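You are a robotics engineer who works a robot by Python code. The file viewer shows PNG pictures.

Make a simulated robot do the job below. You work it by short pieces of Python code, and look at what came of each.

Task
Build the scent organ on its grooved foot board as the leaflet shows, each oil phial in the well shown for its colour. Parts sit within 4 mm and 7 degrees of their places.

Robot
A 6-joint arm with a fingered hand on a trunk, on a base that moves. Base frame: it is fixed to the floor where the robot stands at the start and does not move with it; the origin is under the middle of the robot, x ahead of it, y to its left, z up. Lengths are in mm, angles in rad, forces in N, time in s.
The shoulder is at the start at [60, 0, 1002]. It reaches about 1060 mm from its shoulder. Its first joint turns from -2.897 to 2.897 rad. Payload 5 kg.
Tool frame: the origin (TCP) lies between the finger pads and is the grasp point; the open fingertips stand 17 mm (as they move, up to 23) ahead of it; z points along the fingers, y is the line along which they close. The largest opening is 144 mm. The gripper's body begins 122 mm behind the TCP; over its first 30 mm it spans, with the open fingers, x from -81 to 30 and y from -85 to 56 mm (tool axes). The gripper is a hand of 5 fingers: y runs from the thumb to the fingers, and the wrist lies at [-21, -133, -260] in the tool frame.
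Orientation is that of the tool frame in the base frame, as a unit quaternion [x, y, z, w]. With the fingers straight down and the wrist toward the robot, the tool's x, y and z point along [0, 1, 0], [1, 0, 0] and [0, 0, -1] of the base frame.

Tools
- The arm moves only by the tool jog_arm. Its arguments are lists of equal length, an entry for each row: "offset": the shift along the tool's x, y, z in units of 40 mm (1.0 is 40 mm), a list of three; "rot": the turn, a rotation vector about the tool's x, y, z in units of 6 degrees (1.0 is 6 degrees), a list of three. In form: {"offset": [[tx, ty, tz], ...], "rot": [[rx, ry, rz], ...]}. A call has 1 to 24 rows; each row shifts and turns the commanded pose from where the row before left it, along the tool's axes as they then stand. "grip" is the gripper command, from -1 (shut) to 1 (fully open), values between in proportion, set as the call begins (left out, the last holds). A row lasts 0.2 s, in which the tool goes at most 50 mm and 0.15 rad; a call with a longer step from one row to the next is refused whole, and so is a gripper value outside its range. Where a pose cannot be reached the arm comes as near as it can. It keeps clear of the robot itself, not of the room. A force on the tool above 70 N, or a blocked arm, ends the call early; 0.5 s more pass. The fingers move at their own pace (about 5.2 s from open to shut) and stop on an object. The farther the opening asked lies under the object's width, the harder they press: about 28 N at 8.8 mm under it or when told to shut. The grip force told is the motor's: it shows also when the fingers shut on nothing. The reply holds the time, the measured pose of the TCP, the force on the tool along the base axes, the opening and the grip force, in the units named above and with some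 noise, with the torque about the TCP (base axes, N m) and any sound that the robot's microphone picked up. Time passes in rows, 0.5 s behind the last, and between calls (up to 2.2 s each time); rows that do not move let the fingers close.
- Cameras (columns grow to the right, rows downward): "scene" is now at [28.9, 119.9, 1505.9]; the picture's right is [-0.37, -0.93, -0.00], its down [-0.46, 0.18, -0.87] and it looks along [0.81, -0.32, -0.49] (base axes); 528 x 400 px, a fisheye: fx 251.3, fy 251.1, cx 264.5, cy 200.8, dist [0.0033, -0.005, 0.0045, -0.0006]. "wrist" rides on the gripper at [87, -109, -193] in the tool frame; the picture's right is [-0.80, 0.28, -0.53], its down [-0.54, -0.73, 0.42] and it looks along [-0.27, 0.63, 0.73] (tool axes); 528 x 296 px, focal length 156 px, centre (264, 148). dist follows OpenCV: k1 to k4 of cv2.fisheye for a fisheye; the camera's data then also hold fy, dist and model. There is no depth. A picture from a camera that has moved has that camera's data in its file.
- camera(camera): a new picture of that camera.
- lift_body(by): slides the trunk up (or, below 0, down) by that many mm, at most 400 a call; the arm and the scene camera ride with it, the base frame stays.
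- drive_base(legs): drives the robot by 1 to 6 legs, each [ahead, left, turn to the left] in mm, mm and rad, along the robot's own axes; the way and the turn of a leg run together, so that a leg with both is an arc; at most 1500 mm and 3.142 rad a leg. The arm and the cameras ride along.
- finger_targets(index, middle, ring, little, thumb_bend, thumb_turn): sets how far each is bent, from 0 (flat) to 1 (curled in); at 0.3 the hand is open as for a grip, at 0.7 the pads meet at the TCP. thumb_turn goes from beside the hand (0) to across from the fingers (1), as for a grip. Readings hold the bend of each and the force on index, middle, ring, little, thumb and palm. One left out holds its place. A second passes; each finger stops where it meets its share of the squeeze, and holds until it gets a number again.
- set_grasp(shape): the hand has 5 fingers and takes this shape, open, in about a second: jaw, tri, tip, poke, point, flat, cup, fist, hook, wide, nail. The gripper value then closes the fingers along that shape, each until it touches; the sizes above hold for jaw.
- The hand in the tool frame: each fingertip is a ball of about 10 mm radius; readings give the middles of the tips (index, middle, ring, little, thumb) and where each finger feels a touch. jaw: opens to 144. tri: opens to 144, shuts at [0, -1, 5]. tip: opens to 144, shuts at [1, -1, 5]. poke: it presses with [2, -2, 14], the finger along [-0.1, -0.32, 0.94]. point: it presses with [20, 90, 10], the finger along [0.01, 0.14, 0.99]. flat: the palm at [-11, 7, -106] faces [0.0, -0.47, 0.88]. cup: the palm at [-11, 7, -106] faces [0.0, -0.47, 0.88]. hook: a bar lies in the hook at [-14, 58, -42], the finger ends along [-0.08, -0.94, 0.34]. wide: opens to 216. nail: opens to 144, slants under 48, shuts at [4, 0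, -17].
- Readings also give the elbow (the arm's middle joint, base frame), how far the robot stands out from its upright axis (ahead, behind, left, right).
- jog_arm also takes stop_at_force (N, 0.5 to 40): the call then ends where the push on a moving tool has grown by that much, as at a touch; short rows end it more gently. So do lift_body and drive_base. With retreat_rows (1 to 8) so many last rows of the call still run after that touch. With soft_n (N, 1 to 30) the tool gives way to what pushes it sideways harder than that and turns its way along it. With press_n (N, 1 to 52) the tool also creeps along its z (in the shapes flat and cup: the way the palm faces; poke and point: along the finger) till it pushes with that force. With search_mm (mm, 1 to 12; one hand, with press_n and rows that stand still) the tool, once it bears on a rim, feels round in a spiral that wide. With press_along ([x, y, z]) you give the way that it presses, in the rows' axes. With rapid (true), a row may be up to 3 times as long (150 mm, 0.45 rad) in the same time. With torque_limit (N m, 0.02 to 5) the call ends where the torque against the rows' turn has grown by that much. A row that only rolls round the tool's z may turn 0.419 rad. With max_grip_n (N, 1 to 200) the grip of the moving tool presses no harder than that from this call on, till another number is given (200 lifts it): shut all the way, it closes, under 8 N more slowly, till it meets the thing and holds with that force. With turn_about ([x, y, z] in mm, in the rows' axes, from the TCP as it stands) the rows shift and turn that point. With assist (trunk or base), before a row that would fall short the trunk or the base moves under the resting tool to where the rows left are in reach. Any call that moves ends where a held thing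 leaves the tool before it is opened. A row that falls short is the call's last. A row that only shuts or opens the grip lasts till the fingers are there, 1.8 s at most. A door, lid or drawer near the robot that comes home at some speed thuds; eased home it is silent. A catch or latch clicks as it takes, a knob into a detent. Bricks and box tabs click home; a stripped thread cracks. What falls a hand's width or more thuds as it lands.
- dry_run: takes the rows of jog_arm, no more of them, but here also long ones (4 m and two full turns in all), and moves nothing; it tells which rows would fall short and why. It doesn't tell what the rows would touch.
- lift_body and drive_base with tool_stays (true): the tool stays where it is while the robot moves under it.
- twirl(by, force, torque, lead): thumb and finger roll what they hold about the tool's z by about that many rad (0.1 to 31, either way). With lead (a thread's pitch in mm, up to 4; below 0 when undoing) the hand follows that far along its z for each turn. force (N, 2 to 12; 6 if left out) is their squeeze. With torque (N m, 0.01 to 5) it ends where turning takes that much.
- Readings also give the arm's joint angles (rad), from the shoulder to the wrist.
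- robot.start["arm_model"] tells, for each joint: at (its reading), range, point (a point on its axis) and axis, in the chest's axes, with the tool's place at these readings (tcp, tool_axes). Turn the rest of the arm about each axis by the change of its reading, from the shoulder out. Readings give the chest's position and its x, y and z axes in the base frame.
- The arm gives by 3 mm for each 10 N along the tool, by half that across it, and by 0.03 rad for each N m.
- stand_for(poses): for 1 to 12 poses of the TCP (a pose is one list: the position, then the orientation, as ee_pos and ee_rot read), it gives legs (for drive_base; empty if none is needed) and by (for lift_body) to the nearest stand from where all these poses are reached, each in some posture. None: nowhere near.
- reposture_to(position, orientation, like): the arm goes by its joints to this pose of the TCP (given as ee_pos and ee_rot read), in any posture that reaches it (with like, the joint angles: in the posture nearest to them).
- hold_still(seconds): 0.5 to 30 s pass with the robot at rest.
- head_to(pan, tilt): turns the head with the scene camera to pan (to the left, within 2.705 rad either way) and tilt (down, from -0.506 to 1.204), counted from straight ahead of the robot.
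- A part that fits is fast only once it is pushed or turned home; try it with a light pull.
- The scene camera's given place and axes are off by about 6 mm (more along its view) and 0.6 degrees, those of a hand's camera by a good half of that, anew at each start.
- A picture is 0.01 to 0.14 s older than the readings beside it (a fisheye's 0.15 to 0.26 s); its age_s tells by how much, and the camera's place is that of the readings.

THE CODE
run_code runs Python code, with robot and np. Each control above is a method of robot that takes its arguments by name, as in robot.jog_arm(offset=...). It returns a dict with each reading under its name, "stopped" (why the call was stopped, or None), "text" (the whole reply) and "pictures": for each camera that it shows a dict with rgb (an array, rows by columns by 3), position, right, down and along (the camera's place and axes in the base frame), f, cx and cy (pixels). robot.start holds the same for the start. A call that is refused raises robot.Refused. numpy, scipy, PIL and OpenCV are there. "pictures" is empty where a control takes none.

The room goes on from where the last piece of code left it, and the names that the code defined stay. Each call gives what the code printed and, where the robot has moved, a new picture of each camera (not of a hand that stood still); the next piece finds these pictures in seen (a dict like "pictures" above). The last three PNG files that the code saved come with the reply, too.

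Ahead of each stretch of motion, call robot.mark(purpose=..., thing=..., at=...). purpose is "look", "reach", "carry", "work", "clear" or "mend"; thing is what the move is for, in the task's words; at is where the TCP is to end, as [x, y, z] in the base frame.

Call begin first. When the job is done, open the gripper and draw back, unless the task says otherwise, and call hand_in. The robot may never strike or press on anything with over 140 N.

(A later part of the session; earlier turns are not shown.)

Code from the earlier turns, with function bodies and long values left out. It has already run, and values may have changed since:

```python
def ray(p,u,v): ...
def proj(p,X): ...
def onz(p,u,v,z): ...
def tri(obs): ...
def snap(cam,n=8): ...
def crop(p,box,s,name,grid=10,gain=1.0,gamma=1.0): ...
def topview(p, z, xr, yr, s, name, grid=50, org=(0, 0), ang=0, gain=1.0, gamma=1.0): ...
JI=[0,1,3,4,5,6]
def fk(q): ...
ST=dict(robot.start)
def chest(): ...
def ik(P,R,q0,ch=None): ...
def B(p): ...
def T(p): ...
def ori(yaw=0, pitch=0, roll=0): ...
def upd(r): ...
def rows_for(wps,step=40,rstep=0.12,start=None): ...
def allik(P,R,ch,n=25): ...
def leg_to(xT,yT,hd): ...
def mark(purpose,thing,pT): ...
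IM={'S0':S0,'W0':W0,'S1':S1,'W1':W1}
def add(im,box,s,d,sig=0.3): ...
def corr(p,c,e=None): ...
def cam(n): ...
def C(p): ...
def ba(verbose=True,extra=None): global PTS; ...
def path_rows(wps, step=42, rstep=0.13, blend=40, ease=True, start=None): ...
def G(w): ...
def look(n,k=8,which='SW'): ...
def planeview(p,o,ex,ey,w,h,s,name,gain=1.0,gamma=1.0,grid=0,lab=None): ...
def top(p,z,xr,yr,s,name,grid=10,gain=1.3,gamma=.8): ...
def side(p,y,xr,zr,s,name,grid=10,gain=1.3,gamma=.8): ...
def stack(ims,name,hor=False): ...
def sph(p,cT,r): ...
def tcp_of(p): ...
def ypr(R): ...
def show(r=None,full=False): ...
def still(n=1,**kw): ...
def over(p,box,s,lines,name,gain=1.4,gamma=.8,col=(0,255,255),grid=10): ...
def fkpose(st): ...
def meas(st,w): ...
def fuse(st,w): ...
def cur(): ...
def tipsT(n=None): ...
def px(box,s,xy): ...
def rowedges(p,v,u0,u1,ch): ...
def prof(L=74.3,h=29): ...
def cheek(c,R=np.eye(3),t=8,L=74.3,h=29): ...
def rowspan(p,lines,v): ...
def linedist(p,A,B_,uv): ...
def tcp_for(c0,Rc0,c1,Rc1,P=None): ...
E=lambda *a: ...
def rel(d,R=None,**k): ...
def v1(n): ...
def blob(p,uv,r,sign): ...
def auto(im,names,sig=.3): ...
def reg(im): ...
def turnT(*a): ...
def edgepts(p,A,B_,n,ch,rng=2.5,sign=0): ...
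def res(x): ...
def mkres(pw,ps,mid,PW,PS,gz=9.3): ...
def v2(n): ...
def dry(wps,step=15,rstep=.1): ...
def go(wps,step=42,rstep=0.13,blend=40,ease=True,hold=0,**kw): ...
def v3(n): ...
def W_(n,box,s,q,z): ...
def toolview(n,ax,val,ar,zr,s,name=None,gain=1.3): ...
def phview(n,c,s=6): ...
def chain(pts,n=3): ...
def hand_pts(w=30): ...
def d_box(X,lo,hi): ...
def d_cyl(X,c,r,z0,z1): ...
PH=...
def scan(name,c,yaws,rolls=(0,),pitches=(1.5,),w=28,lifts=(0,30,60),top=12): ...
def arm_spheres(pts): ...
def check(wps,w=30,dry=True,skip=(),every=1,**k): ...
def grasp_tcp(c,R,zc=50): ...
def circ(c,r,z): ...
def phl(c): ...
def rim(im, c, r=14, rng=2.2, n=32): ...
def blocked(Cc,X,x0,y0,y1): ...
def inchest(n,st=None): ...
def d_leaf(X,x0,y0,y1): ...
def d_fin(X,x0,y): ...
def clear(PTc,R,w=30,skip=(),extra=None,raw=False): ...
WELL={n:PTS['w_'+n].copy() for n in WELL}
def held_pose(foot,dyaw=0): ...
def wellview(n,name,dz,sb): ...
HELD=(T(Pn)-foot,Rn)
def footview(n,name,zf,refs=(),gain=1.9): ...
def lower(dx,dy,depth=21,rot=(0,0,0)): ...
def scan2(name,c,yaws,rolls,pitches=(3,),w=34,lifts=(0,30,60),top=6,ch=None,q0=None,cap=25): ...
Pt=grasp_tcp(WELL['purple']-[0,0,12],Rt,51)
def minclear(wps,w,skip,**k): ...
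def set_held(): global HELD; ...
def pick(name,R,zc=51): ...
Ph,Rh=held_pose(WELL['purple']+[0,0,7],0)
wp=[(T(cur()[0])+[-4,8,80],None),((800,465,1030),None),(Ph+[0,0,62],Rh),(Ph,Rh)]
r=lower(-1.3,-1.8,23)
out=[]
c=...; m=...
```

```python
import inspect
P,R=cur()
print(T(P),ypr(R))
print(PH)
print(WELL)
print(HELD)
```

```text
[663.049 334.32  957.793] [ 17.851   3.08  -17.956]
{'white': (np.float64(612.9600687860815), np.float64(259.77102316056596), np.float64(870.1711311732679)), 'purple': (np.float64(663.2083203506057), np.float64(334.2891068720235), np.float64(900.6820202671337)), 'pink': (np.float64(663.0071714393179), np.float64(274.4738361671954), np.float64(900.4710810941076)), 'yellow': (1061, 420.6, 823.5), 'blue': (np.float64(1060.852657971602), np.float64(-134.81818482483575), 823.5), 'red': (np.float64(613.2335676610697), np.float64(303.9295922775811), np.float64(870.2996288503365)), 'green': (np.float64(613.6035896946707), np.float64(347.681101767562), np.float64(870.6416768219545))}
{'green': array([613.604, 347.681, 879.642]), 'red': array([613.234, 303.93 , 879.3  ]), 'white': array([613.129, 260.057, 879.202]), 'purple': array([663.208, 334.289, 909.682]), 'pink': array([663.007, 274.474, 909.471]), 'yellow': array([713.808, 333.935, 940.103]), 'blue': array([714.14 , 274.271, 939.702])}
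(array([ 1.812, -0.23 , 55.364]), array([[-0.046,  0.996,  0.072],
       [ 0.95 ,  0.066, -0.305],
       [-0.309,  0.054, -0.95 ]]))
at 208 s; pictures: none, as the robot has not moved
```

```python
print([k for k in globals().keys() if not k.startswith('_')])
import dis
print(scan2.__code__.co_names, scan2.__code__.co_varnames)
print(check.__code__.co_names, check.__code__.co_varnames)
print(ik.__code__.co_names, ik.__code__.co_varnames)
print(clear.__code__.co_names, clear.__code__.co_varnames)
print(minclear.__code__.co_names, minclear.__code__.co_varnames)
show(full=True)
```

```text
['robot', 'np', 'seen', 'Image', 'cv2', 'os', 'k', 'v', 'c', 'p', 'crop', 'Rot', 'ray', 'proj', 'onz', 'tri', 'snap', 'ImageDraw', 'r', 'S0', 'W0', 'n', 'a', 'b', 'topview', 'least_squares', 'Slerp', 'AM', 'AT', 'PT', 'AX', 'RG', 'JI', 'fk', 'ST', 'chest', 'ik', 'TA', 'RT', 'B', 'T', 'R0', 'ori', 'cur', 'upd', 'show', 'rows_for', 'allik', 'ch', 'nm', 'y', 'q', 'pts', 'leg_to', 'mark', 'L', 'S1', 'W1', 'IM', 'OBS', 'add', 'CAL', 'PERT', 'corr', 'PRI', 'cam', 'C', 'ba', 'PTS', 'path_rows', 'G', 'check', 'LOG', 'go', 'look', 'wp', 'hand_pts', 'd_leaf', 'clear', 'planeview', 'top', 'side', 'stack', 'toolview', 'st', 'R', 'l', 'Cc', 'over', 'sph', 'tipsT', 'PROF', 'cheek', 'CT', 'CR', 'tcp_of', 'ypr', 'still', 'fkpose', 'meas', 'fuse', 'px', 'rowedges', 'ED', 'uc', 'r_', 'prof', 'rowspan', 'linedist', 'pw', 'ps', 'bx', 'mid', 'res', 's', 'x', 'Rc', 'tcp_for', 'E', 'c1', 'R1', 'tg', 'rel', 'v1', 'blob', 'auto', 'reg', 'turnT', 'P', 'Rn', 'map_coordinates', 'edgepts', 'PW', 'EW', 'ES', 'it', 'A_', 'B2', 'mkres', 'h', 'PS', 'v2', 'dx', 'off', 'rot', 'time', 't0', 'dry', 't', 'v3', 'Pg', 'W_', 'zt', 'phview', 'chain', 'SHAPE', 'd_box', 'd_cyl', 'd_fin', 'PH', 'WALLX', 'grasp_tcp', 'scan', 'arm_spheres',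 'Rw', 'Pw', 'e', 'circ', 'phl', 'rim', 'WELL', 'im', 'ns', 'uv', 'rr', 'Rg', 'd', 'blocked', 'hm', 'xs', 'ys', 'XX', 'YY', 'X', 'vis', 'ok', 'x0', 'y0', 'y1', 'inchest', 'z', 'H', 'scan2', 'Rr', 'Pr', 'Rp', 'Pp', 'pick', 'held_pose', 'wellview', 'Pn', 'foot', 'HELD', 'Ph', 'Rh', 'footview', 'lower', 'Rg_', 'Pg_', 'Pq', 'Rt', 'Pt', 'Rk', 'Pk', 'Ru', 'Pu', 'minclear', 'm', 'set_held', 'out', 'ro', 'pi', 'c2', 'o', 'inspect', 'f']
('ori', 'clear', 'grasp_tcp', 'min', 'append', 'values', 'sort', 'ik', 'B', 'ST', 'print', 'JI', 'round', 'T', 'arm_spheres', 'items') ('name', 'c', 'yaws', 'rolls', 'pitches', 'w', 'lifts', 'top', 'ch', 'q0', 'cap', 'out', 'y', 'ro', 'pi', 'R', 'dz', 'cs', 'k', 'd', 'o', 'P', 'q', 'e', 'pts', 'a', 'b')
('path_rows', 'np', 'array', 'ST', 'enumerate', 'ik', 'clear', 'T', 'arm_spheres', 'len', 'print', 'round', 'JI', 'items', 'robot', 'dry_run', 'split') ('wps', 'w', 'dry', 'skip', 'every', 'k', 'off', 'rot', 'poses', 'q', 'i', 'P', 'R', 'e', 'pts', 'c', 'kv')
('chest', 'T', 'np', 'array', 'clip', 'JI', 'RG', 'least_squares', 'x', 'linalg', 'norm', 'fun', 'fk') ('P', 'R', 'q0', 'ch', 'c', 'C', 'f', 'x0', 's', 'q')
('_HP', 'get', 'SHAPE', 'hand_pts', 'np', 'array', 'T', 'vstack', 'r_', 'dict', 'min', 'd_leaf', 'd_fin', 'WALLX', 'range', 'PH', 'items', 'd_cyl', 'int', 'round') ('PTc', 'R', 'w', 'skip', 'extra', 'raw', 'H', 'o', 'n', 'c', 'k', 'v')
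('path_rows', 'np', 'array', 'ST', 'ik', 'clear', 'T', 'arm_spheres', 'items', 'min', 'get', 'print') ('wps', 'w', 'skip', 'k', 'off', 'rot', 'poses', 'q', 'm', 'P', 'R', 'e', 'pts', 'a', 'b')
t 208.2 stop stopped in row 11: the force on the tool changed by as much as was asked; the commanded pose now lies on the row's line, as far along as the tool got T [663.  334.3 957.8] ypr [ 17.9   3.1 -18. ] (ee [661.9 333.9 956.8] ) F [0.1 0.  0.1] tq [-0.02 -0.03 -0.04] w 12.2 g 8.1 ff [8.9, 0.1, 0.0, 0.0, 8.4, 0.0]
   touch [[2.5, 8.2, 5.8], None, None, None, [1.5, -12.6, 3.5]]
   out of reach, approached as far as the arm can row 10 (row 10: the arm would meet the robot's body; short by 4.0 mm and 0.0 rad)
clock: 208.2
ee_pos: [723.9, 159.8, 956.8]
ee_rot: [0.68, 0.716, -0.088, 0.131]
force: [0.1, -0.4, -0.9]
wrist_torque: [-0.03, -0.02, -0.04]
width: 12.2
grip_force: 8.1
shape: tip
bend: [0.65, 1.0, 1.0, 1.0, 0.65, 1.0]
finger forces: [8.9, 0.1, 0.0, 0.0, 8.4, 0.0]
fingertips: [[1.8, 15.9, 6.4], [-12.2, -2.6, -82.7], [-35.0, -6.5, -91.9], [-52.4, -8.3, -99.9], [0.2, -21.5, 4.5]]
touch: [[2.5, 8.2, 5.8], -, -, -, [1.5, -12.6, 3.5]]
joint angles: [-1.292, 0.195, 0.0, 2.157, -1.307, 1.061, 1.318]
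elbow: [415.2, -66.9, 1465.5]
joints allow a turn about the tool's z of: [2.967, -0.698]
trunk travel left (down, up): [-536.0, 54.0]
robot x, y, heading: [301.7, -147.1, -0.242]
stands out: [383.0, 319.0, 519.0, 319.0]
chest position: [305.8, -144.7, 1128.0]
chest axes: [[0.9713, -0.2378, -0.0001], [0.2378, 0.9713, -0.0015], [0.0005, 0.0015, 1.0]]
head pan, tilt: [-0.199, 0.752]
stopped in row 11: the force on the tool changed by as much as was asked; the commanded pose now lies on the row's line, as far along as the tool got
at 208 s; pictures: none, as the robot has not moved
```

```python
q0=np.array(ST['q']) if 'q' in ST else None
print(ST.keys())
for (y,pi,ro) in [(-65,-3,25),(-62,-3,20),(-62,3,20),(-65,3,25),(-62,0,20)]:
    R=ori(y,pi,ro); P=grasp_tcp(PH['blue'],R,51)
    print((y,pi,ro),P.round(1))
    for dz in (0,32,80):
        q,e,pts=ik(B(P+[0,0,dz]),R,np.array([0.04,0.54,0,1.94,-1.6,0.41,2.53]))
        print('   ',dz,np.round(q,2),round(e,2),clear(P+[0,0,dz],R,35,skip=('blue',),extra=arm_spheres(pts)))
```

```text
dict_keys(['stopped', 'text', 'clock', 'ee_pos', 'ee_rot', 'force', 'wrist_torque', 'width', 'grip_force', 'shape', 'bend', 'finger forces', 'fingertips', 'joint angles', 'elbow', 'trunk travel left (down, up)', 'robot x, y, heading', 'stands out', 'chest position', 'chest axes', 'head pan, tilt', 'pictures', 'arm_model', 'mean force', "joints allow a turn about the tool's z of", 'touch', 'stopped in row 6', 'stopped in row 5', 'stopped in row 8', 'stopped in row 9', 'out of reach, approached as far as the arm can', 'stopped in row 14', 'stopped in row 13', 'stopped in row 11'])
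(-65, -3, 25) [1059.  -136.6  878.4]
    0 [ 0.04  0.54  0.    1.94 -1.6   0.41  2.53] 0.0 {'card': 77, 'scent': 24, 'wall': 661, 'back': 26, 'organ': 314, 'table': 40, 'ph': 381}
    32 [ 0.04  0.48  0.    1.94 -1.44  0.42  2.35] 0.0 {'card': 92, 'scent': 34, 'wall': 660, 'back': 26, 'organ': 330, 'table': 72, 'ph': 393}
    80 [ 0.05  0.39  0.    1.93 -1.21  0.46  2.08] 0.0 {'card': 122, 'scent': 55, 'wall': 659, 'back': 26, 'organ': 357, 'table': 120, 'ph': 415}
(-62, -3, 20) [1059.4 -136.5  878.6]
    0 [ 0.04  0.55  0.    1.88 -1.36  0.44  2.19] 0.0 {'card': 94, 'scent': 25, 'wall': 661, 'back': 21, 'organ': 325, 'table': 40, 'ph': 393}
    32 [ 0.04  0.49  0.    1.88 -1.23  0.46  2.03] 0.0 {'card': 109, 'scent': 35, 'wall': 660, 'back': 21, 'organ': 342, 'table': 72, 'ph': 405}
    80 [ 0.04  0.41  0.    1.86 -1.06  0.52  1.81] 0.0 {'card': 138, 'scent': 55, 'wall': 659, 'back': 21, 'organ': 369, 'table': 120, 'ph': 427}
(-62, 3, 20) [1059.2 -136.1  878.7]
    0 [-0.    0.55  0.    1.92 -1.67  0.53  2.44] 0.0 {'card': 79, 'scent': 6, 'wall': 651, 'back': 23, 'organ': 297, 'table': 40, 'ph': 364}
    32 [-0.    0.49  0.    1.93 -1.54  0.54  2.3 ] 0.0 {'card': 93, 'scent': 13, 'wall': 651, 'back': 23, 'organ': 313, 'table': 72, 'ph': 377}
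    80 [-0.    0.4   0.    1.91 -1.36  0.57  2.08] 0.0 {'card': 122, 'scent': 40, 'wall': 652, 'back': 23, 'organ': 341, 'table': 120, 'ph': 399}
(-65, 3, 25) [1058.8 -136.2  878.5]
    0 [ 0.    0.55  0.    1.97 -1.85  0.53  2.71] 0.0 {'card': 64, 'scent': 4, 'wall': 651, 'back': 26, 'organ': 286, 'table': 40, 'ph': 354}
    32 [ 0.    0.48  0.    1.98 -1.72  0.53  2.57] 0.0 {'card': 78, 'scent': 11, 'wall': 651, 'back': 26, 'organ': 302, 'table': 72, 'ph': 366}
    80 [ 0.    0.39  0.    1.97 -1.52  0.54  2.34] 0.0 {'card': 107, 'scent': 41, 'wall': 652, 'back': 26, 'organ': 329, 'table': 120, 'ph': 387}
(-62, 0, 20) [1059.3 -136.3  878.7]
    0 [ 0.02  0.55  0.    1.91 -1.53  0.48  2.33] 0.0 {'card': 86, 'scent': 15, 'wall': 656, 'back': 22, 'organ': 311, 'table': 41, 'ph': 379}
    32 [ 0.02  0.49  0.    1.9  -1.39  0.49  2.17] 0.0 {'card': 101, 'scent': 24, 'wall': 656, 'back': 22, 'organ': 327, 'table': 73, 'ph': 391}
    80 [ 0.02  0.4   0.    1.89 -1.21  0.54  1.95] 0.0 {'card': 130, 'scent': 47, 'wall': 655, 'back': 22, 'organ': 355, 'table': 121, 'ph': 413}
at 208 s; pictures: none, as the robot has not moved
```

```python
qn=np.array(ST['joint angles'])
for (pi,ro) in [(-3,25),(-2,20)]:
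  for y in (-60,-45,-30,-15,0,15,30):
    R=ori(y,pi,ro); P=grasp_tcp(WELL['blue']+[0,0,-9],R,51)
    q,e,pts=ik(B(P),R,qn)
    print((y,pi,ro),np.round(q,2),round(e,2),clear(P,R,35,skip=('blue',),extra=arm_spheres(pts)))
```

```text
(-60, -3, 25) [-1.19  0.12  0.    2.21 -1.18  1.29  2.54] 0.0 {'card': 104, 'scent': 147, 'wall': 276, 'back': 369, 'organ': 31, 'table': 147, 'ph': 31}
(-45, -3, 25) [-1.15  0.01  0.    2.35 -1.24  1.07  2.48] 0.0 {'card': 85, 'scent': 140, 'wall': 292, 'back': 355, 'organ': 31, 'table': 147, 'ph': 25}
(-30, -3, 25) [-1.07 -0.09  0.    2.46 -1.3   0.82  2.39] 0.0 {'card': 68, 'scent': 134, 'wall': 313, 'back': 343, 'organ': 31, 'table': 147, 'ph': 21}
(-15, -3, 25) [-0.94 -0.17  0.    2.53 -1.32  0.53  2.25] 0.0 {'card': 62, 'scent': 129, 'wall': 337, 'back': 334, 'organ': 31, 'table': 147, 'ph': 18}
(0, -3, 25) [-0.79 -0.19  0.    2.55 -1.18  0.21  1.96] 0.0 {'card': 60, 'scent': 127, 'wall': 363, 'back': 329, 'organ': 32, 'table': 147, 'ph': 17}
(15, -3, 25) [-0.63 -0.16  0.    2.52  0.96  0.15 -0.45] 0.0 {'card': 55, 'scent': 126, 'wall': 362, 'back': 316, 'organ': 31, 'table': 147, 'ph': 19}
(30, -3, 25) [-0.51 -0.08  0.    2.44 -1.82 -0.43  2.34] 0.0 {'card': 51, 'scent': 111, 'wall': 352, 'back': 295, 'organ': 31, 'table': 147, 'ph': 22}
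(-60, -2, 20) [-1.16  0.15  0.    2.15 -1.13  1.35  2.4 ] 0.0 {'card': 107, 'scent': 147, 'wall': 263, 'back': 366, 'organ': 32, 'table': 148, 'ph': 31}
(-45, -2, 20) [-1.14  0.04  0.    2.28 -1.19  1.14  2.32] 0.0 {'card': 90, 'scent': 140, 'wall': 275, 'back': 353, 'organ': 32, 'table': 148, 'ph': 25}
(-30, -2, 20) [-1.08 -0.06  0.    2.39 -1.23  0.9   2.22] 0.0 {'card': 75, 'scent': 134, 'wall': 294, 'back': 342, 'organ': 32, 'table': 148, 'ph': 21}
(-15, -2, 20) [-0.98 -0.13  0.    2.47 -1.24  0.64  2.08] 0.0 {'card': 69, 'scent': 130, 'wall': 317, 'back': 334, 'organ': 32, 'table': 148, 'ph': 18}
(0, -2, 20) [-0.84 -0.17  0.    2.51 -1.12  0.35  1.81] 0.0 {'card': 70, 'scent': 128, 'wall': 343, 'back': 330, 'organ': 32, 'table': 148, 'ph': 17}
(15, -2, 20) [-0.7  -0.16  0.    2.5  -0.05  0.13  0.56] 0.0 {'card': 66, 'scent': 129, 'wall': 361, 'back': 319, 'organ': 32, 'table': 148, 'ph': 18}
(30, -2, 20) [-0.58 -0.11  0.    2.44 -2.04 -0.33  2.49] 0.0 {'card': 63, 'scent': 118, 'wall': 349, 'back': 300, 'organ': 32, 'table': 148, 'ph': 21}
at 208 s; pictures: none, as the robot has not moved
```

```python
Rb=ori(-64,-2.5,23); Pb=grasp_tcp(PH['blue'],Rb,51)
P,R=cur(); p=T(P)
wp=[(p+[0,0,70],R),((740,230,1150),ori(-15,2,0)),((960,-70,1170),ori(-55,-2,18)),(Pb+[0,-4,190],Rb),(Pb+[0,0,32],Rb)]
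check(wp,35,skip=('purple',),blend=70,step=48)
```

```text
[663. 334. 981.] [-1.29  0.15  2.14 -1.28  1.1   1.25] 0.0 elb [ 417.   26. 1472.] wr [ 505.  346. 1228.] organ 29 ph 39
[ 666.  330. 1024.] [-1.28  0.07  2.12 -1.25  1.16  1.12] 0.0 elb [ 410.   -0. 1478.] wr [ 508.  342. 1271.]
[ 679.  313. 1053.] [-1.24  0.01  2.11 -1.21  1.21  1.12] 0.0 elb [ 405.  -24. 1482.] wr [ 524.  327. 1301.]
[ 694.  292. 1077.] [-1.18 -0.06  2.11 -1.19  1.25  1.12] 0.0 elb [ 399.  -46. 1484.] wr [ 542.  307. 1327.]
[ 710.  271. 1102.] [-1.11 -0.12  2.1  -1.16  1.28  1.13] 0.0 elb [ 391.  -65. 1484.] wr [ 561.  287. 1354.]
[ 726.  249. 1125.] [-1.04 -0.17  2.09 -1.12  1.32  1.13] 0.0 elb [ 382.  -81. 1484.] wr [ 580.  266. 1379.]
[ 746.  222. 1142.] [-0.95 -0.21  2.08 -1.09  1.32  1.13] 0.0 elb [ 372.  -92. 1482.] wr [ 602.  239. 1398.]
[ 770.  190. 1152.] [-0.86 -0.24  2.09 -1.07  1.3   1.14] 0.0 elb [ 361.  -99. 1481.] wr [ 624.  209. 1406.]
[ 797.  152. 1155.] [-0.74 -0.27  2.11 -1.04  1.24  1.16] 0.0 elb [ 351. -101. 1480.] wr [ 649.  175. 1407.]
[ 825.  114. 1158.] [-0.61 -0.27  2.11 -1.01  1.18  1.17] 0.0 elb [ 345.  -97. 1479.] wr [ 675.  140. 1408.]
[ 853.   76. 1160.] [-0.49 -0.26  2.1  -0.97  1.12  1.17] 0.0 elb [ 345.  -89. 1480.] wr [ 702.  105. 1410.]
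[ 881.   38. 1163.] [-0.37 -0.23  2.07 -0.92  1.06  1.18] 0.0 elb [ 351.  -79. 1481.] wr [ 729.   71. 1411.]
[ 909.   -1. 1165.] [-0.26 -0.19  2.03 -0.88  1.01  1.18] 0.0 elb [ 364.  -71. 1483.] wr [ 756.   37. 1412.]
[ 937.  -37. 1166.] [-0.16 -0.14  1.98 -0.83  0.97  1.19] 0.0 elb [ 383.  -65. 1484.] wr [ 783.    4. 1412.]
[ 966.  -69. 1155.] [-0.08 -0.06  1.93 -0.81  0.92  1.24] 0.0 elb [ 409.  -62. 1484.] wr [ 811.  -24. 1400.]
[ 995.  -95. 1134.] [-0.03  0.02  1.9  -0.81  0.84  1.31] 0.0 elb [ 439.  -61. 1481.] wr [ 837.  -46. 1376.]
[1024. -116. 1104.] [ 0.01  0.12  1.87 -0.83  0.75  1.42] 0.0 elb [ 473.  -63. 1475.] wr [ 864.  -63. 1343.]
[1046. -131. 1069.] [ 0.03  0.21  1.86 -0.89  0.68  1.57] 0.0 elb [ 503.  -66. 1466.] wr [ 883.  -74. 1306.] back 38
[1057. -138. 1028.] [ 0.04  0.29  1.86 -0.96  0.6   1.7 ] 0.0 elb [ 530.  -68. 1456.] wr [ 894.  -80. 1265.] back 27
[1059. -138.  982.] [ 0.04  0.36  1.89 -1.09  0.52  1.88] 0.0 elb [ 553.  -69. 1446.] wr [ 896.  -81. 1218.] back 24
[1059. -137.  934.] [ 0.04  0.44  1.91 -1.27  0.46  2.11] 0.0 elb [ 577.  -69. 1432.] wr [ 896.  -80. 1171.] back 24 ph 41
[1059. -137.  911.] [ 0.04  0.48  1.92 -1.37  0.45  2.24] 0.0 elb [ 590.  -69. 1424.] wr [ 896.  -79. 1147.] scent 33 back 24 ph 20
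22 every row is in reach
at 208 s; pictures: scene, wrist
```

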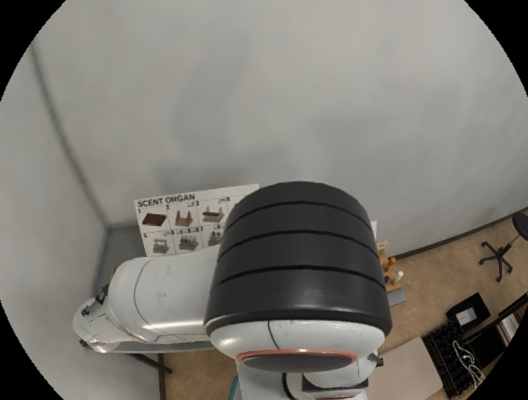

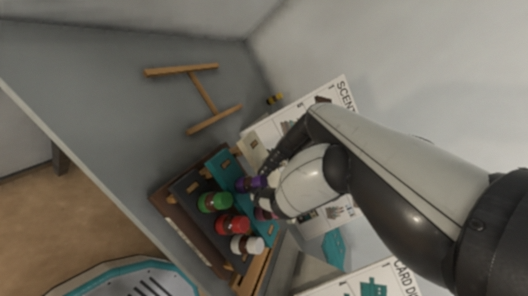

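```python
P,R=cur(); p=T(P)
mark('clear','purple oil phial',p+[0,0,60])
still(1,grip=G(35))
show()
rel([0,0,60],step=25)
look(57)
crop(IM['W57'],(150,120,330,280),5,'a.png') if False else None
over(C(IM['W57']),(170,130,310,270),6,phl(PH['purple']),'a.png')
```

```text
t 209.7 stop  T [663.  334.3 957.8] ypr [ 17.8   3.1 -18. ] (ee [661.8 333.9 956.8] ) F [ 0.3 -0.   0.4] tq [ 0.   -0.02  0.02] w 34.9 g 0.0 ff [0.1, 0.0, 0.0, 0.1, 0.0, 0.0]
t 209.7 stop  T [663.  334.3 957.8] ypr [ 17.8   3.1 -18. ] (ee [661.8 333.9 956.8] ) F [ 0.3 -0.   0.4] tq [ 0.   -0.02  0.02] w 34.9 g 0.0 ff [0.1, 0.0, 0.0, 0.1, 0.0, 0.0]
   touch [[2.5, 8.2, 5.8], None, None, None, [1.5, -12.6, 3.5]]
   out of reach, approached as far as the arm can row 10 (row 10: the arm would meet the robot's body; short by 4.0 mm and 0.0 rad)
t 210.8 stop  T [ 662.9  332.5 1018.5] ypr [ 17.8   3.1 -17.9] (ee [ 662.5  332.4 1017.8] ) F [ 0.5  0.3 -0.5] tq [-0.04 -0.    0.01] w 34.9 g 0.1 ff [0.0, 0.0, 0.1, 0.0, 0.0, 0.1]
at 211 s; pictures: scene, wrist, a.png
```

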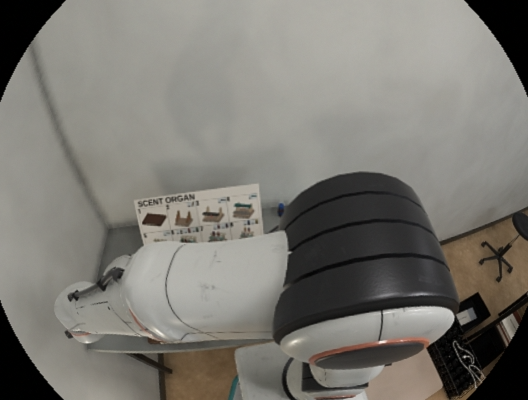

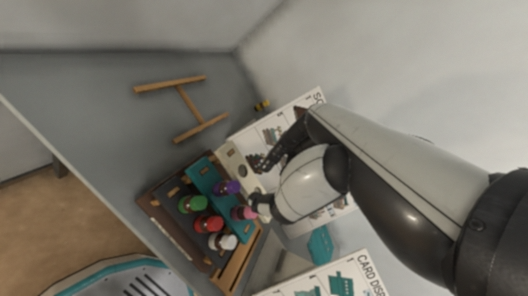

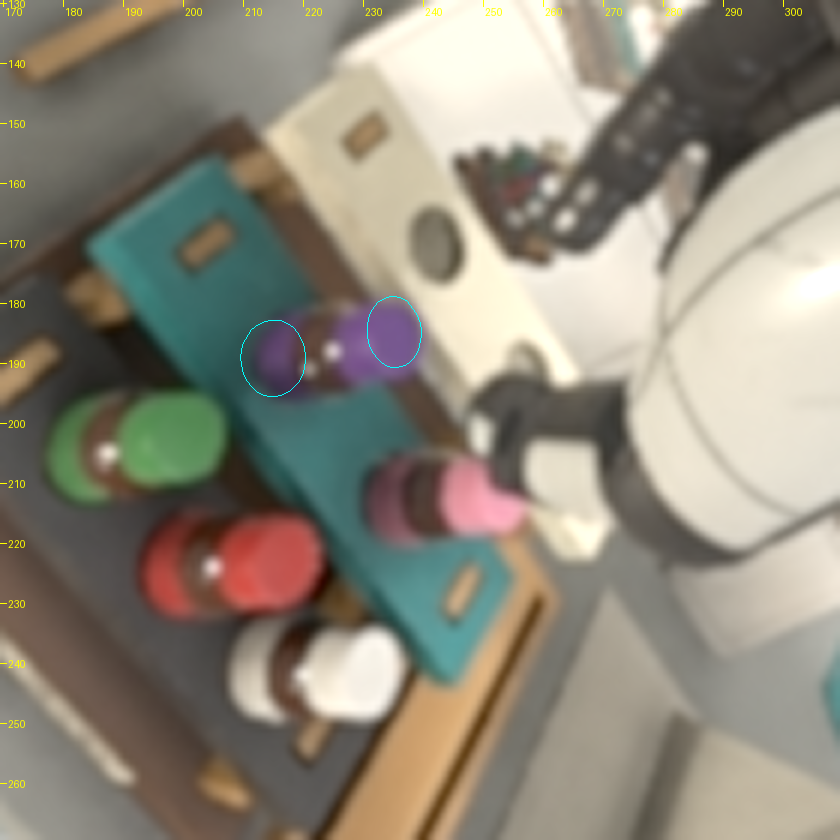

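```python
wp=[((735,235,1150),ori(-15,2,0)),((960,-70,1170),ori(-55,-2,18)),(Pb+[0,-4,190],Rb),(Pb+[0,0,32],Rb)]
minclear(wp,35,(),blend=70)
mark('reach','blue oil phial',Pb)
go(wp,step=46,blend=70)
look(58)
over(C(IM['W58']),(200,140,300,240),9,phl(PH['blue']),'a.png')
```

```text
{'card': 89, 'scent': 33, 'wall': 202, 'back': 24, 'organ': 79, 'table': 72, 'ph': 20}
t 216.1 stop  T [1062.5 -136.5  912.6] ypr [-63.8  -2.3  23. ] (ee [1061.7 -135.9  912.8] ) F [ 0.9 -1.  -0.2] tq [ 0.02 -0.   -0.05] w 34.8 g 0.1 ff [0.0, 0.1, 0.0, 0.0, 0.0, 0.0]
at 216 s; pictures: scene, wrist, a.png
```

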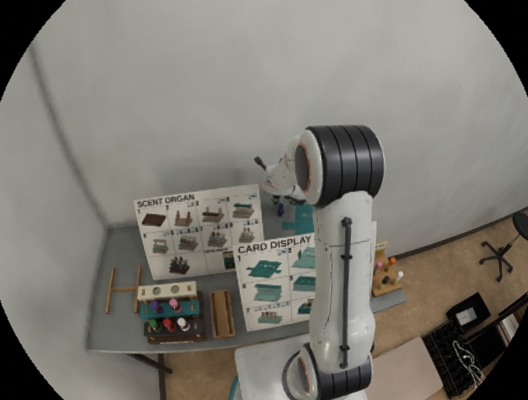

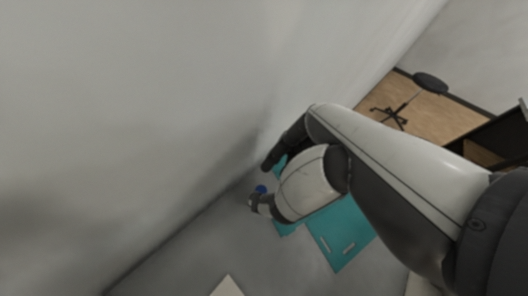

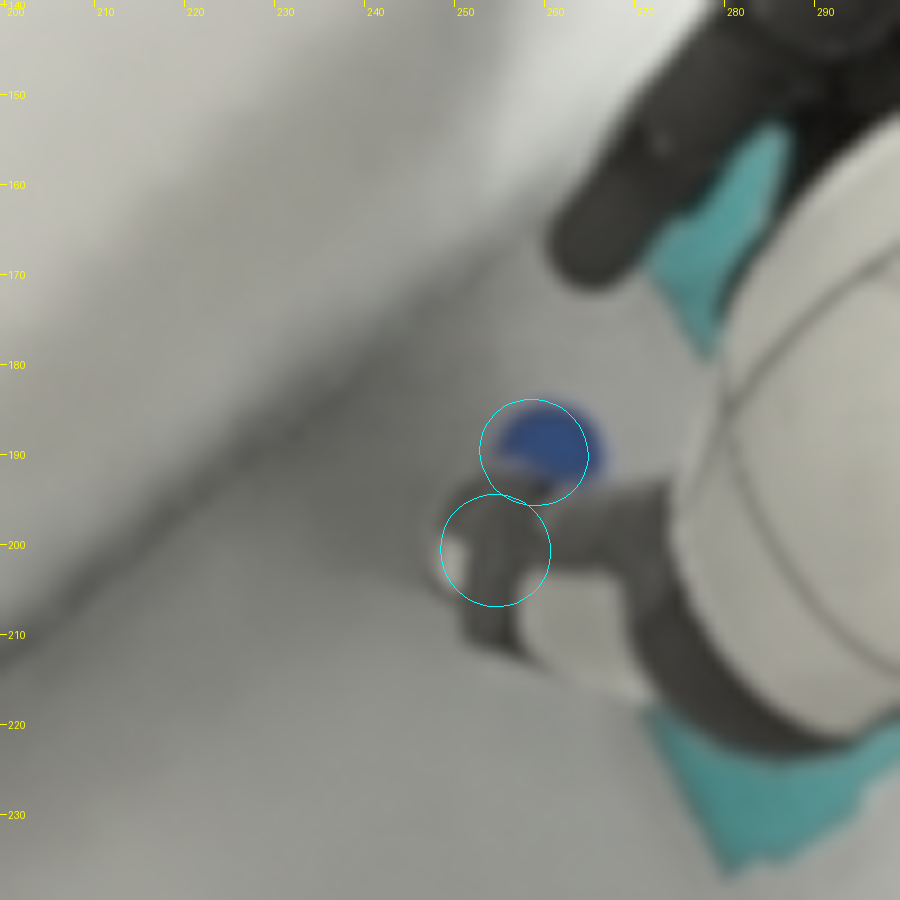

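```python
c=W_(C(IM['W58']),(200,140,300,240),9,(552,455),882.3)
print(c)
PH['blue']=(c[0],c[1],823.5)
over(C(IM['W58']),(200,140,300,240),9,phl(PH['blue']),'a.png')
over(C(IM['S58']),(250,170,320,240),12,phl(PH['blue']),'b.png')
Pb=grasp_tcp(PH['blue'],Rb,51)
print(Pb, T(cur()[0]))
q,e,pts=ik(B(Pb),Rb,np.array(ST['joint angles']))
print(np.round(q,2),clear(Pb,Rb,35,skip=('blue',),extra=arm_spheres(pts)))
show()
```

```text
Traceback (most recent call last):
  File "code103", line 1, in <module>
    c=W_(C(IM['W58']),(200,140,300,240),9,(552,455),882.3)
  File "code55", line 2, in W_
    def W_(n,box,s,q,z): return T(onz(C(IM[n]),*px(box,s,q),z)).round(1)
                                        ~~^^^
TypeError: unhashable type: 'dict'
at 216 s; pictures: none, as the robot has not moved
```

```python
c=W_('W58',(200,140,300,240),9,(552,455),882.3)
print(c)
PH['blue']=(c[0],c[1],823.5)
over(C(IM['W58']),(200,140,300,240),9,phl(PH['blue']),'a.png')
over(C(IM['S58']),(250,170,320,240),12,phl(PH['blue']),'b.png')
Pb=grasp_tcp(PH['blue'],Rb,51)
print(Pb, T(cur()[0]))
q,e,pts=ik(B(Pb),Rb,np.array(ST['joint angles']))
print(np.round(q,2),clear(Pb,Rb,35,skip=('blue',),extra=arm_spheres(pts)))
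show()
```

```text
[1058.2 -136.8  882.3]
[1056.511 -138.487  878.509] [1062.548 -136.505  912.553]
[ 0.04  0.53  0.    1.93 -1.53  0.43  2.42] {'card': 81, 'scent': 23, 'wall': 662, 'back': 27, 'organ': 316, 'table': 40, 'ph': 383}
t 216.1 stop  T [1062.5 -136.5  912.6] ypr [-63.8  -2.3  23. ] (ee [1061.7 -135.9  912.8] ) F [ 0.3 -0.   0.4] tq [ 0.02 -0.   -0.05] w 34.8 g 0.1 ff [0.0, 0.1, 0.0, 0.0, 0.0, 0.0]
   touch [[2.5, 8.2, 5.8], None, None, None, [1.5, -12.6, 3.5]]
   out of reach, approached as far as the arm can row 10 (row 10: the arm would meet the robot's body; short by 4.0 mm and 0.0 rad)
at 216 s; pictures: a.png, b.png
```

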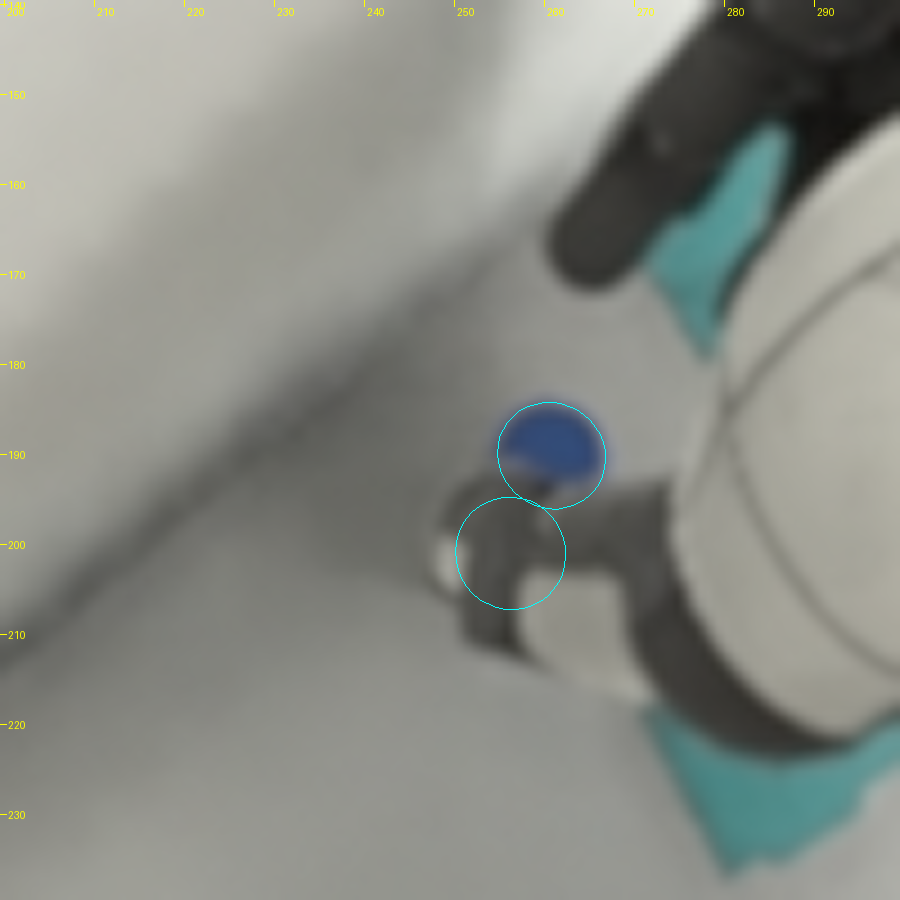

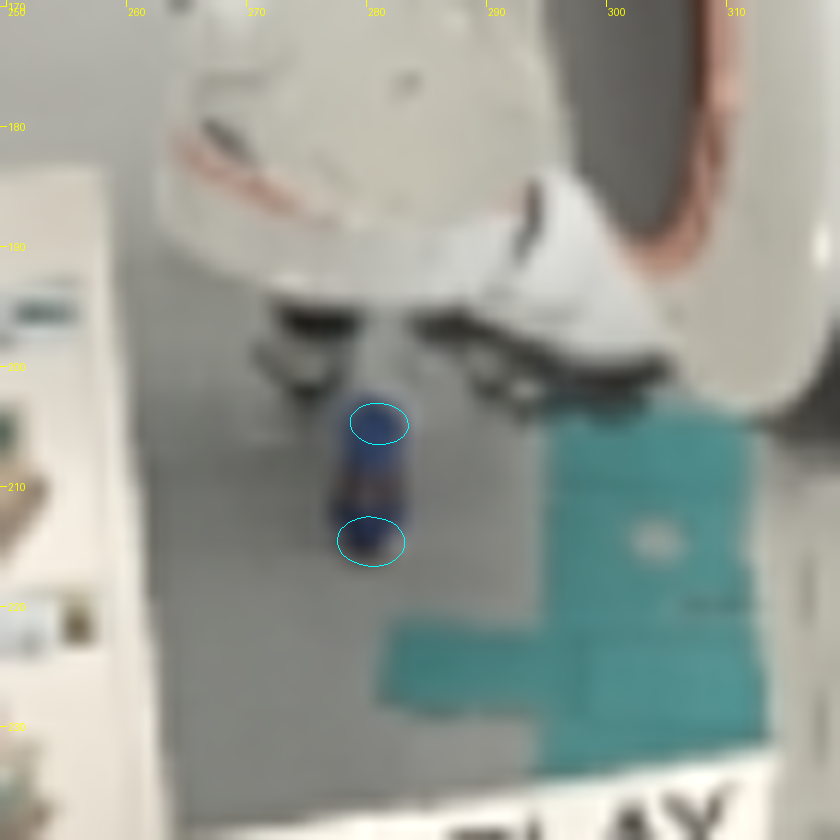

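```python
mark('reach','blue oil phial',Pb)
pick('blue',Rb)
look(59)
over(C(IM['W59']),(200,140,300,240),9,phl(PH['blue']),'a.png')
over(C(IM['S59']),(250,170,320,240),12,phl(PH['blue']),'b.png')
print(HELD)
```

```text
t 218.1 stop  T [1054.  -137.9  877. ] ypr [-64.1  -2.3  22.9] (ee [1052.8 -138.3  877.5] ) F [-0.9 -0.  -0.8] tq [ 0.02 -0.    0.05] w 34.8 g 0.0 ff [0.0, 0.0, 0.0, 0.1, 0.0, 0.0]
t 220.2 stop  T [1054.1 -137.7  877.1] ypr [-64.2  -2.3  22.9] (ee [1052.9 -138.3  877.6] ) F [ 0.1 -0.1  0.2] tq [ 0.04 -0.02  0.01] w 14.4 g 7.7 ff [7.8, 0.0, 0.0, 0.0, 7.9, 0.0]
   touch [[1.7, 9.5, 7.1], None, None, None, [0.9, -10.8, 4.9]]
[1.0, 15.8, 6.9] [0.0, -20.0, 3.4]
(array([-2.811, -2.306, 53.57 ]), array([[ 0.906,  0.199,  0.374],
       [ 0.168, -0.979,  0.114],
       [ 0.389, -0.04 , -0.92 ]]))
at 220 s; pictures: scene, wrist, a.png, b.png
```

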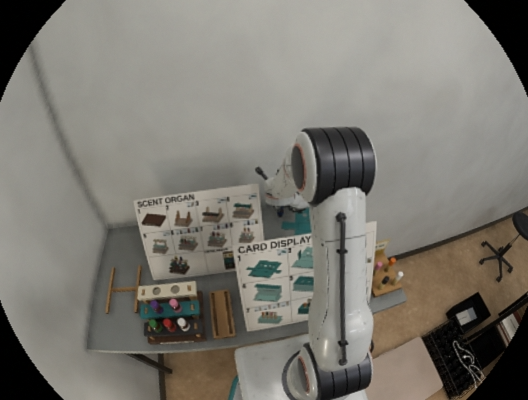

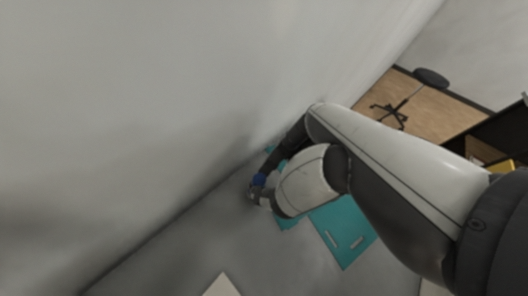

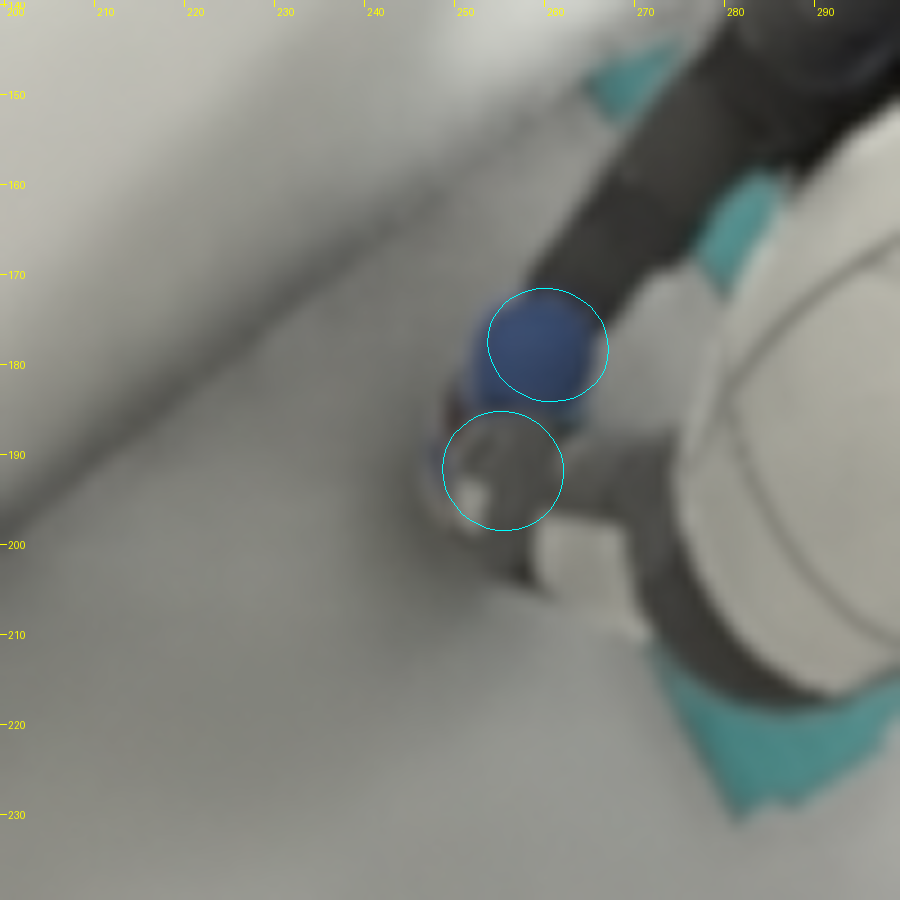

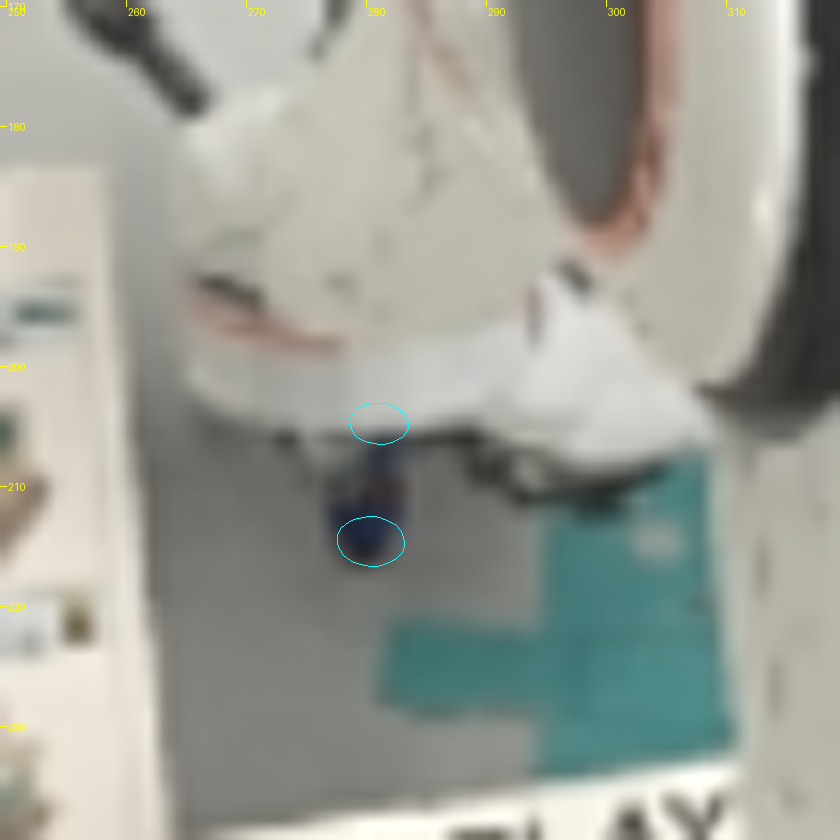

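```python
c=W_('W59',(200,140,300,240),9,(535,347),882.3); print(c)
P,R=cur()
HELD=(T(P)-np.array([c[0],c[1],823.5]),R.copy()); print(HELD[0])
Ph,Rh=held_pose(WELL['blue']+[0,0,7],dyaw=12)
print(Ph,ypr(Rh))
p=T(P)
wp=[(p+[0,-2,190],R),((960,-70,1185),ori(-60,-2.3,22.9)),((760,190,1170),Rh),(Ph+[0,0,75],Rh),(Ph,Rh)]
check(wp,14,skip=('blue',),blend=65,step=46)
```

```text
[1059.4 -134.8  882.3]
[-5.254 -2.893 53.57 ]
[ 709.603  270.348 1000.272] [-52.183  -2.305  22.924]
[1054. -138.  899.] [ 0.04  0.49  1.94 -1.44  0.44  2.32] 0.0 elb [ 593.  -71. 1421.] wr [ 891.  -79. 1136.] scent 26 back 32
[1054. -138.  944.] [ 0.04  0.4   1.93 -1.25  0.48  2.08] 0.0 elb [ 568.  -70. 1436.] wr [ 891.  -80. 1181.] back 32
[1054. -139.  989.] [ 0.04  0.33  1.91 -1.08  0.54  1.87] 0.0 elb [ 545.  -69. 1448.] wr [ 891.  -80. 1225.] back 32
[1052. -138. 1032.] [ 0.04  0.26  1.88 -0.97  0.61  1.7 ] 0.0 elb [ 523.  -69. 1458.] wr [ 889.  -79. 1269.] back 34
[1042. -130. 1072.] [ 0.02  0.19  1.87 -0.9   0.69  1.58] 0.0 elb [ 498.  -66. 1467.] wr [ 878.  -72. 1308.] back 44
[1022. -116. 1107.] [ 0.    0.1   1.89 -0.86  0.75  1.49] 0.0 elb [ 468.  -64. 1475.] wr [ 858.  -61. 1343.]
[ 997.  -98. 1138.] [-0.03  0.    1.92 -0.84  0.82  1.42] 0.0 elb [ 434.  -63. 1480.] wr [ 832.  -46. 1375.]
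[ 972.  -76. 1164.] [-0.08 -0.08  1.95 -0.84  0.9   1.38] 0.0 elb [ 403.  -64. 1482.] wr [ 805.  -28. 1401.]
[ 945.  -49. 1179.] [-0.15 -0.16  1.99 -0.86  0.97  1.39] 0.0 elb [ 377.  -68. 1482.] wr [ 778.   -4. 1415.]
[ 918.  -16. 1182.] [-0.24 -0.22  2.04 -0.9   1.03  1.44] 0.0 elb [ 356.  -74. 1480.] wr [ 750.   26. 1418.]
[ 891.   19. 1180.] [-0.35 -0.27  2.08 -0.96  1.09  1.5 ] 0.0 elb [ 341.  -85. 1478.] wr [ 723.   58. 1416.]
[ 864.   55. 1178.] [-0.47 -0.3   2.12 -1.01  1.17  1.57] 0.0 elb [ 332.  -96. 1476.] wr [ 695.   91. 1414.]
[ 837.   90. 1176.] [-0.59 -0.33  2.14 -1.06  1.25  1.64] 0.0 elb [ 331. -108. 1474.] wr [ 667.  123. 1412.]
[ 810.  126. 1174.] [-0.72 -0.33  2.15 -1.1   1.33  1.7 ] 0.0 elb [ 336. -117. 1474.] wr [ 639.  155. 1410.]
[ 783.  160. 1170.] [-0.85 -0.32  2.15 -1.14  1.4   1.77] 0.0 elb [ 345. -120. 1475.] wr [ 612.  187. 1406.]
[ 760.  192. 1156.] [-0.95 -0.28  2.16 -1.16  1.44  1.85] 0.0 elb [ 358. -115. 1477.] wr [ 588.  216. 1393.]
[ 740.  221. 1132.] [-1.05 -0.22  2.16 -1.18  1.46  1.96] 0.0 elb [ 373. -100. 1480.] wr [ 569.  245. 1369.]
[ 723.  248. 1101.] [-1.12 -0.15  2.17 -1.18  1.44  2.09] 0.0 elb [ 388.  -77. 1482.] wr [ 552.  272. 1338.]
[ 712.  267. 1066.] [-1.17 -0.07  2.19 -1.18  1.39  2.21] 0.0 elb [ 399.  -52. 1482.] wr [ 540.  291. 1302.]
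[ 710.  270. 1023.] [-1.18 -0.    2.23 -1.18  1.3   2.34] 0.0 elb [ 408.  -29. 1480.] wr [ 538.  294. 1259.]
[ 710.  270. 1000.] [-1.18  0.04  2.25 -1.19  1.25  2.4 ] 0.0 elb [ 413.  -16. 1478.] wr [ 538.  294. 1237.] ph 37
21 every row is in reach
at 220 s; pictures: scene, wrist
```

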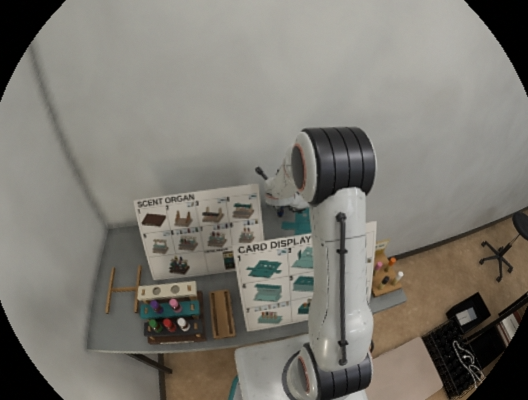

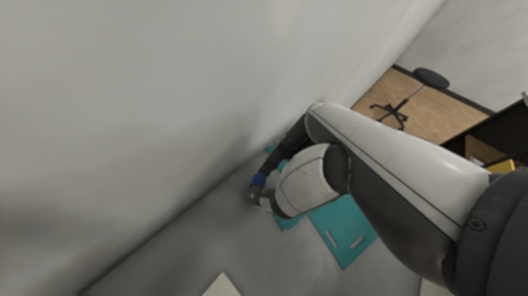

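```python
mark('carry','blue oil phial',Ph+[0,0,-16])
go(wp,step=44,blend=65)
look(60)
wellview(60,'blue',7,None)
P,R=cur()
fz=T(P)[2]-HELD[0][2]
print(fz)
footview(60,'blue',fz,('yellow',),1.0)
```

```text
t 225.2 stop  T [ 709.6  271.6 1002.8] ypr [-52.1  -2.4  23. ] (ee [ 709.3  271.8 1002.1] ) F [ 0.3  0.6 -1.4] tq [ 0.02 -0.    0.01] w 14.5 g 7.6 ff [7.8, 0.0, 0.0, 0.0, 8.0, 0.0]
   touch [[2.2, 8.6, 6.4], None, None, None, [1.9, -11.5, 5.5]]
949.2114813576935
reg [[-1.3 -1.2  0. ]]
at 225 s; pictures: scene, wrist, a.png, b.png, c.png
```

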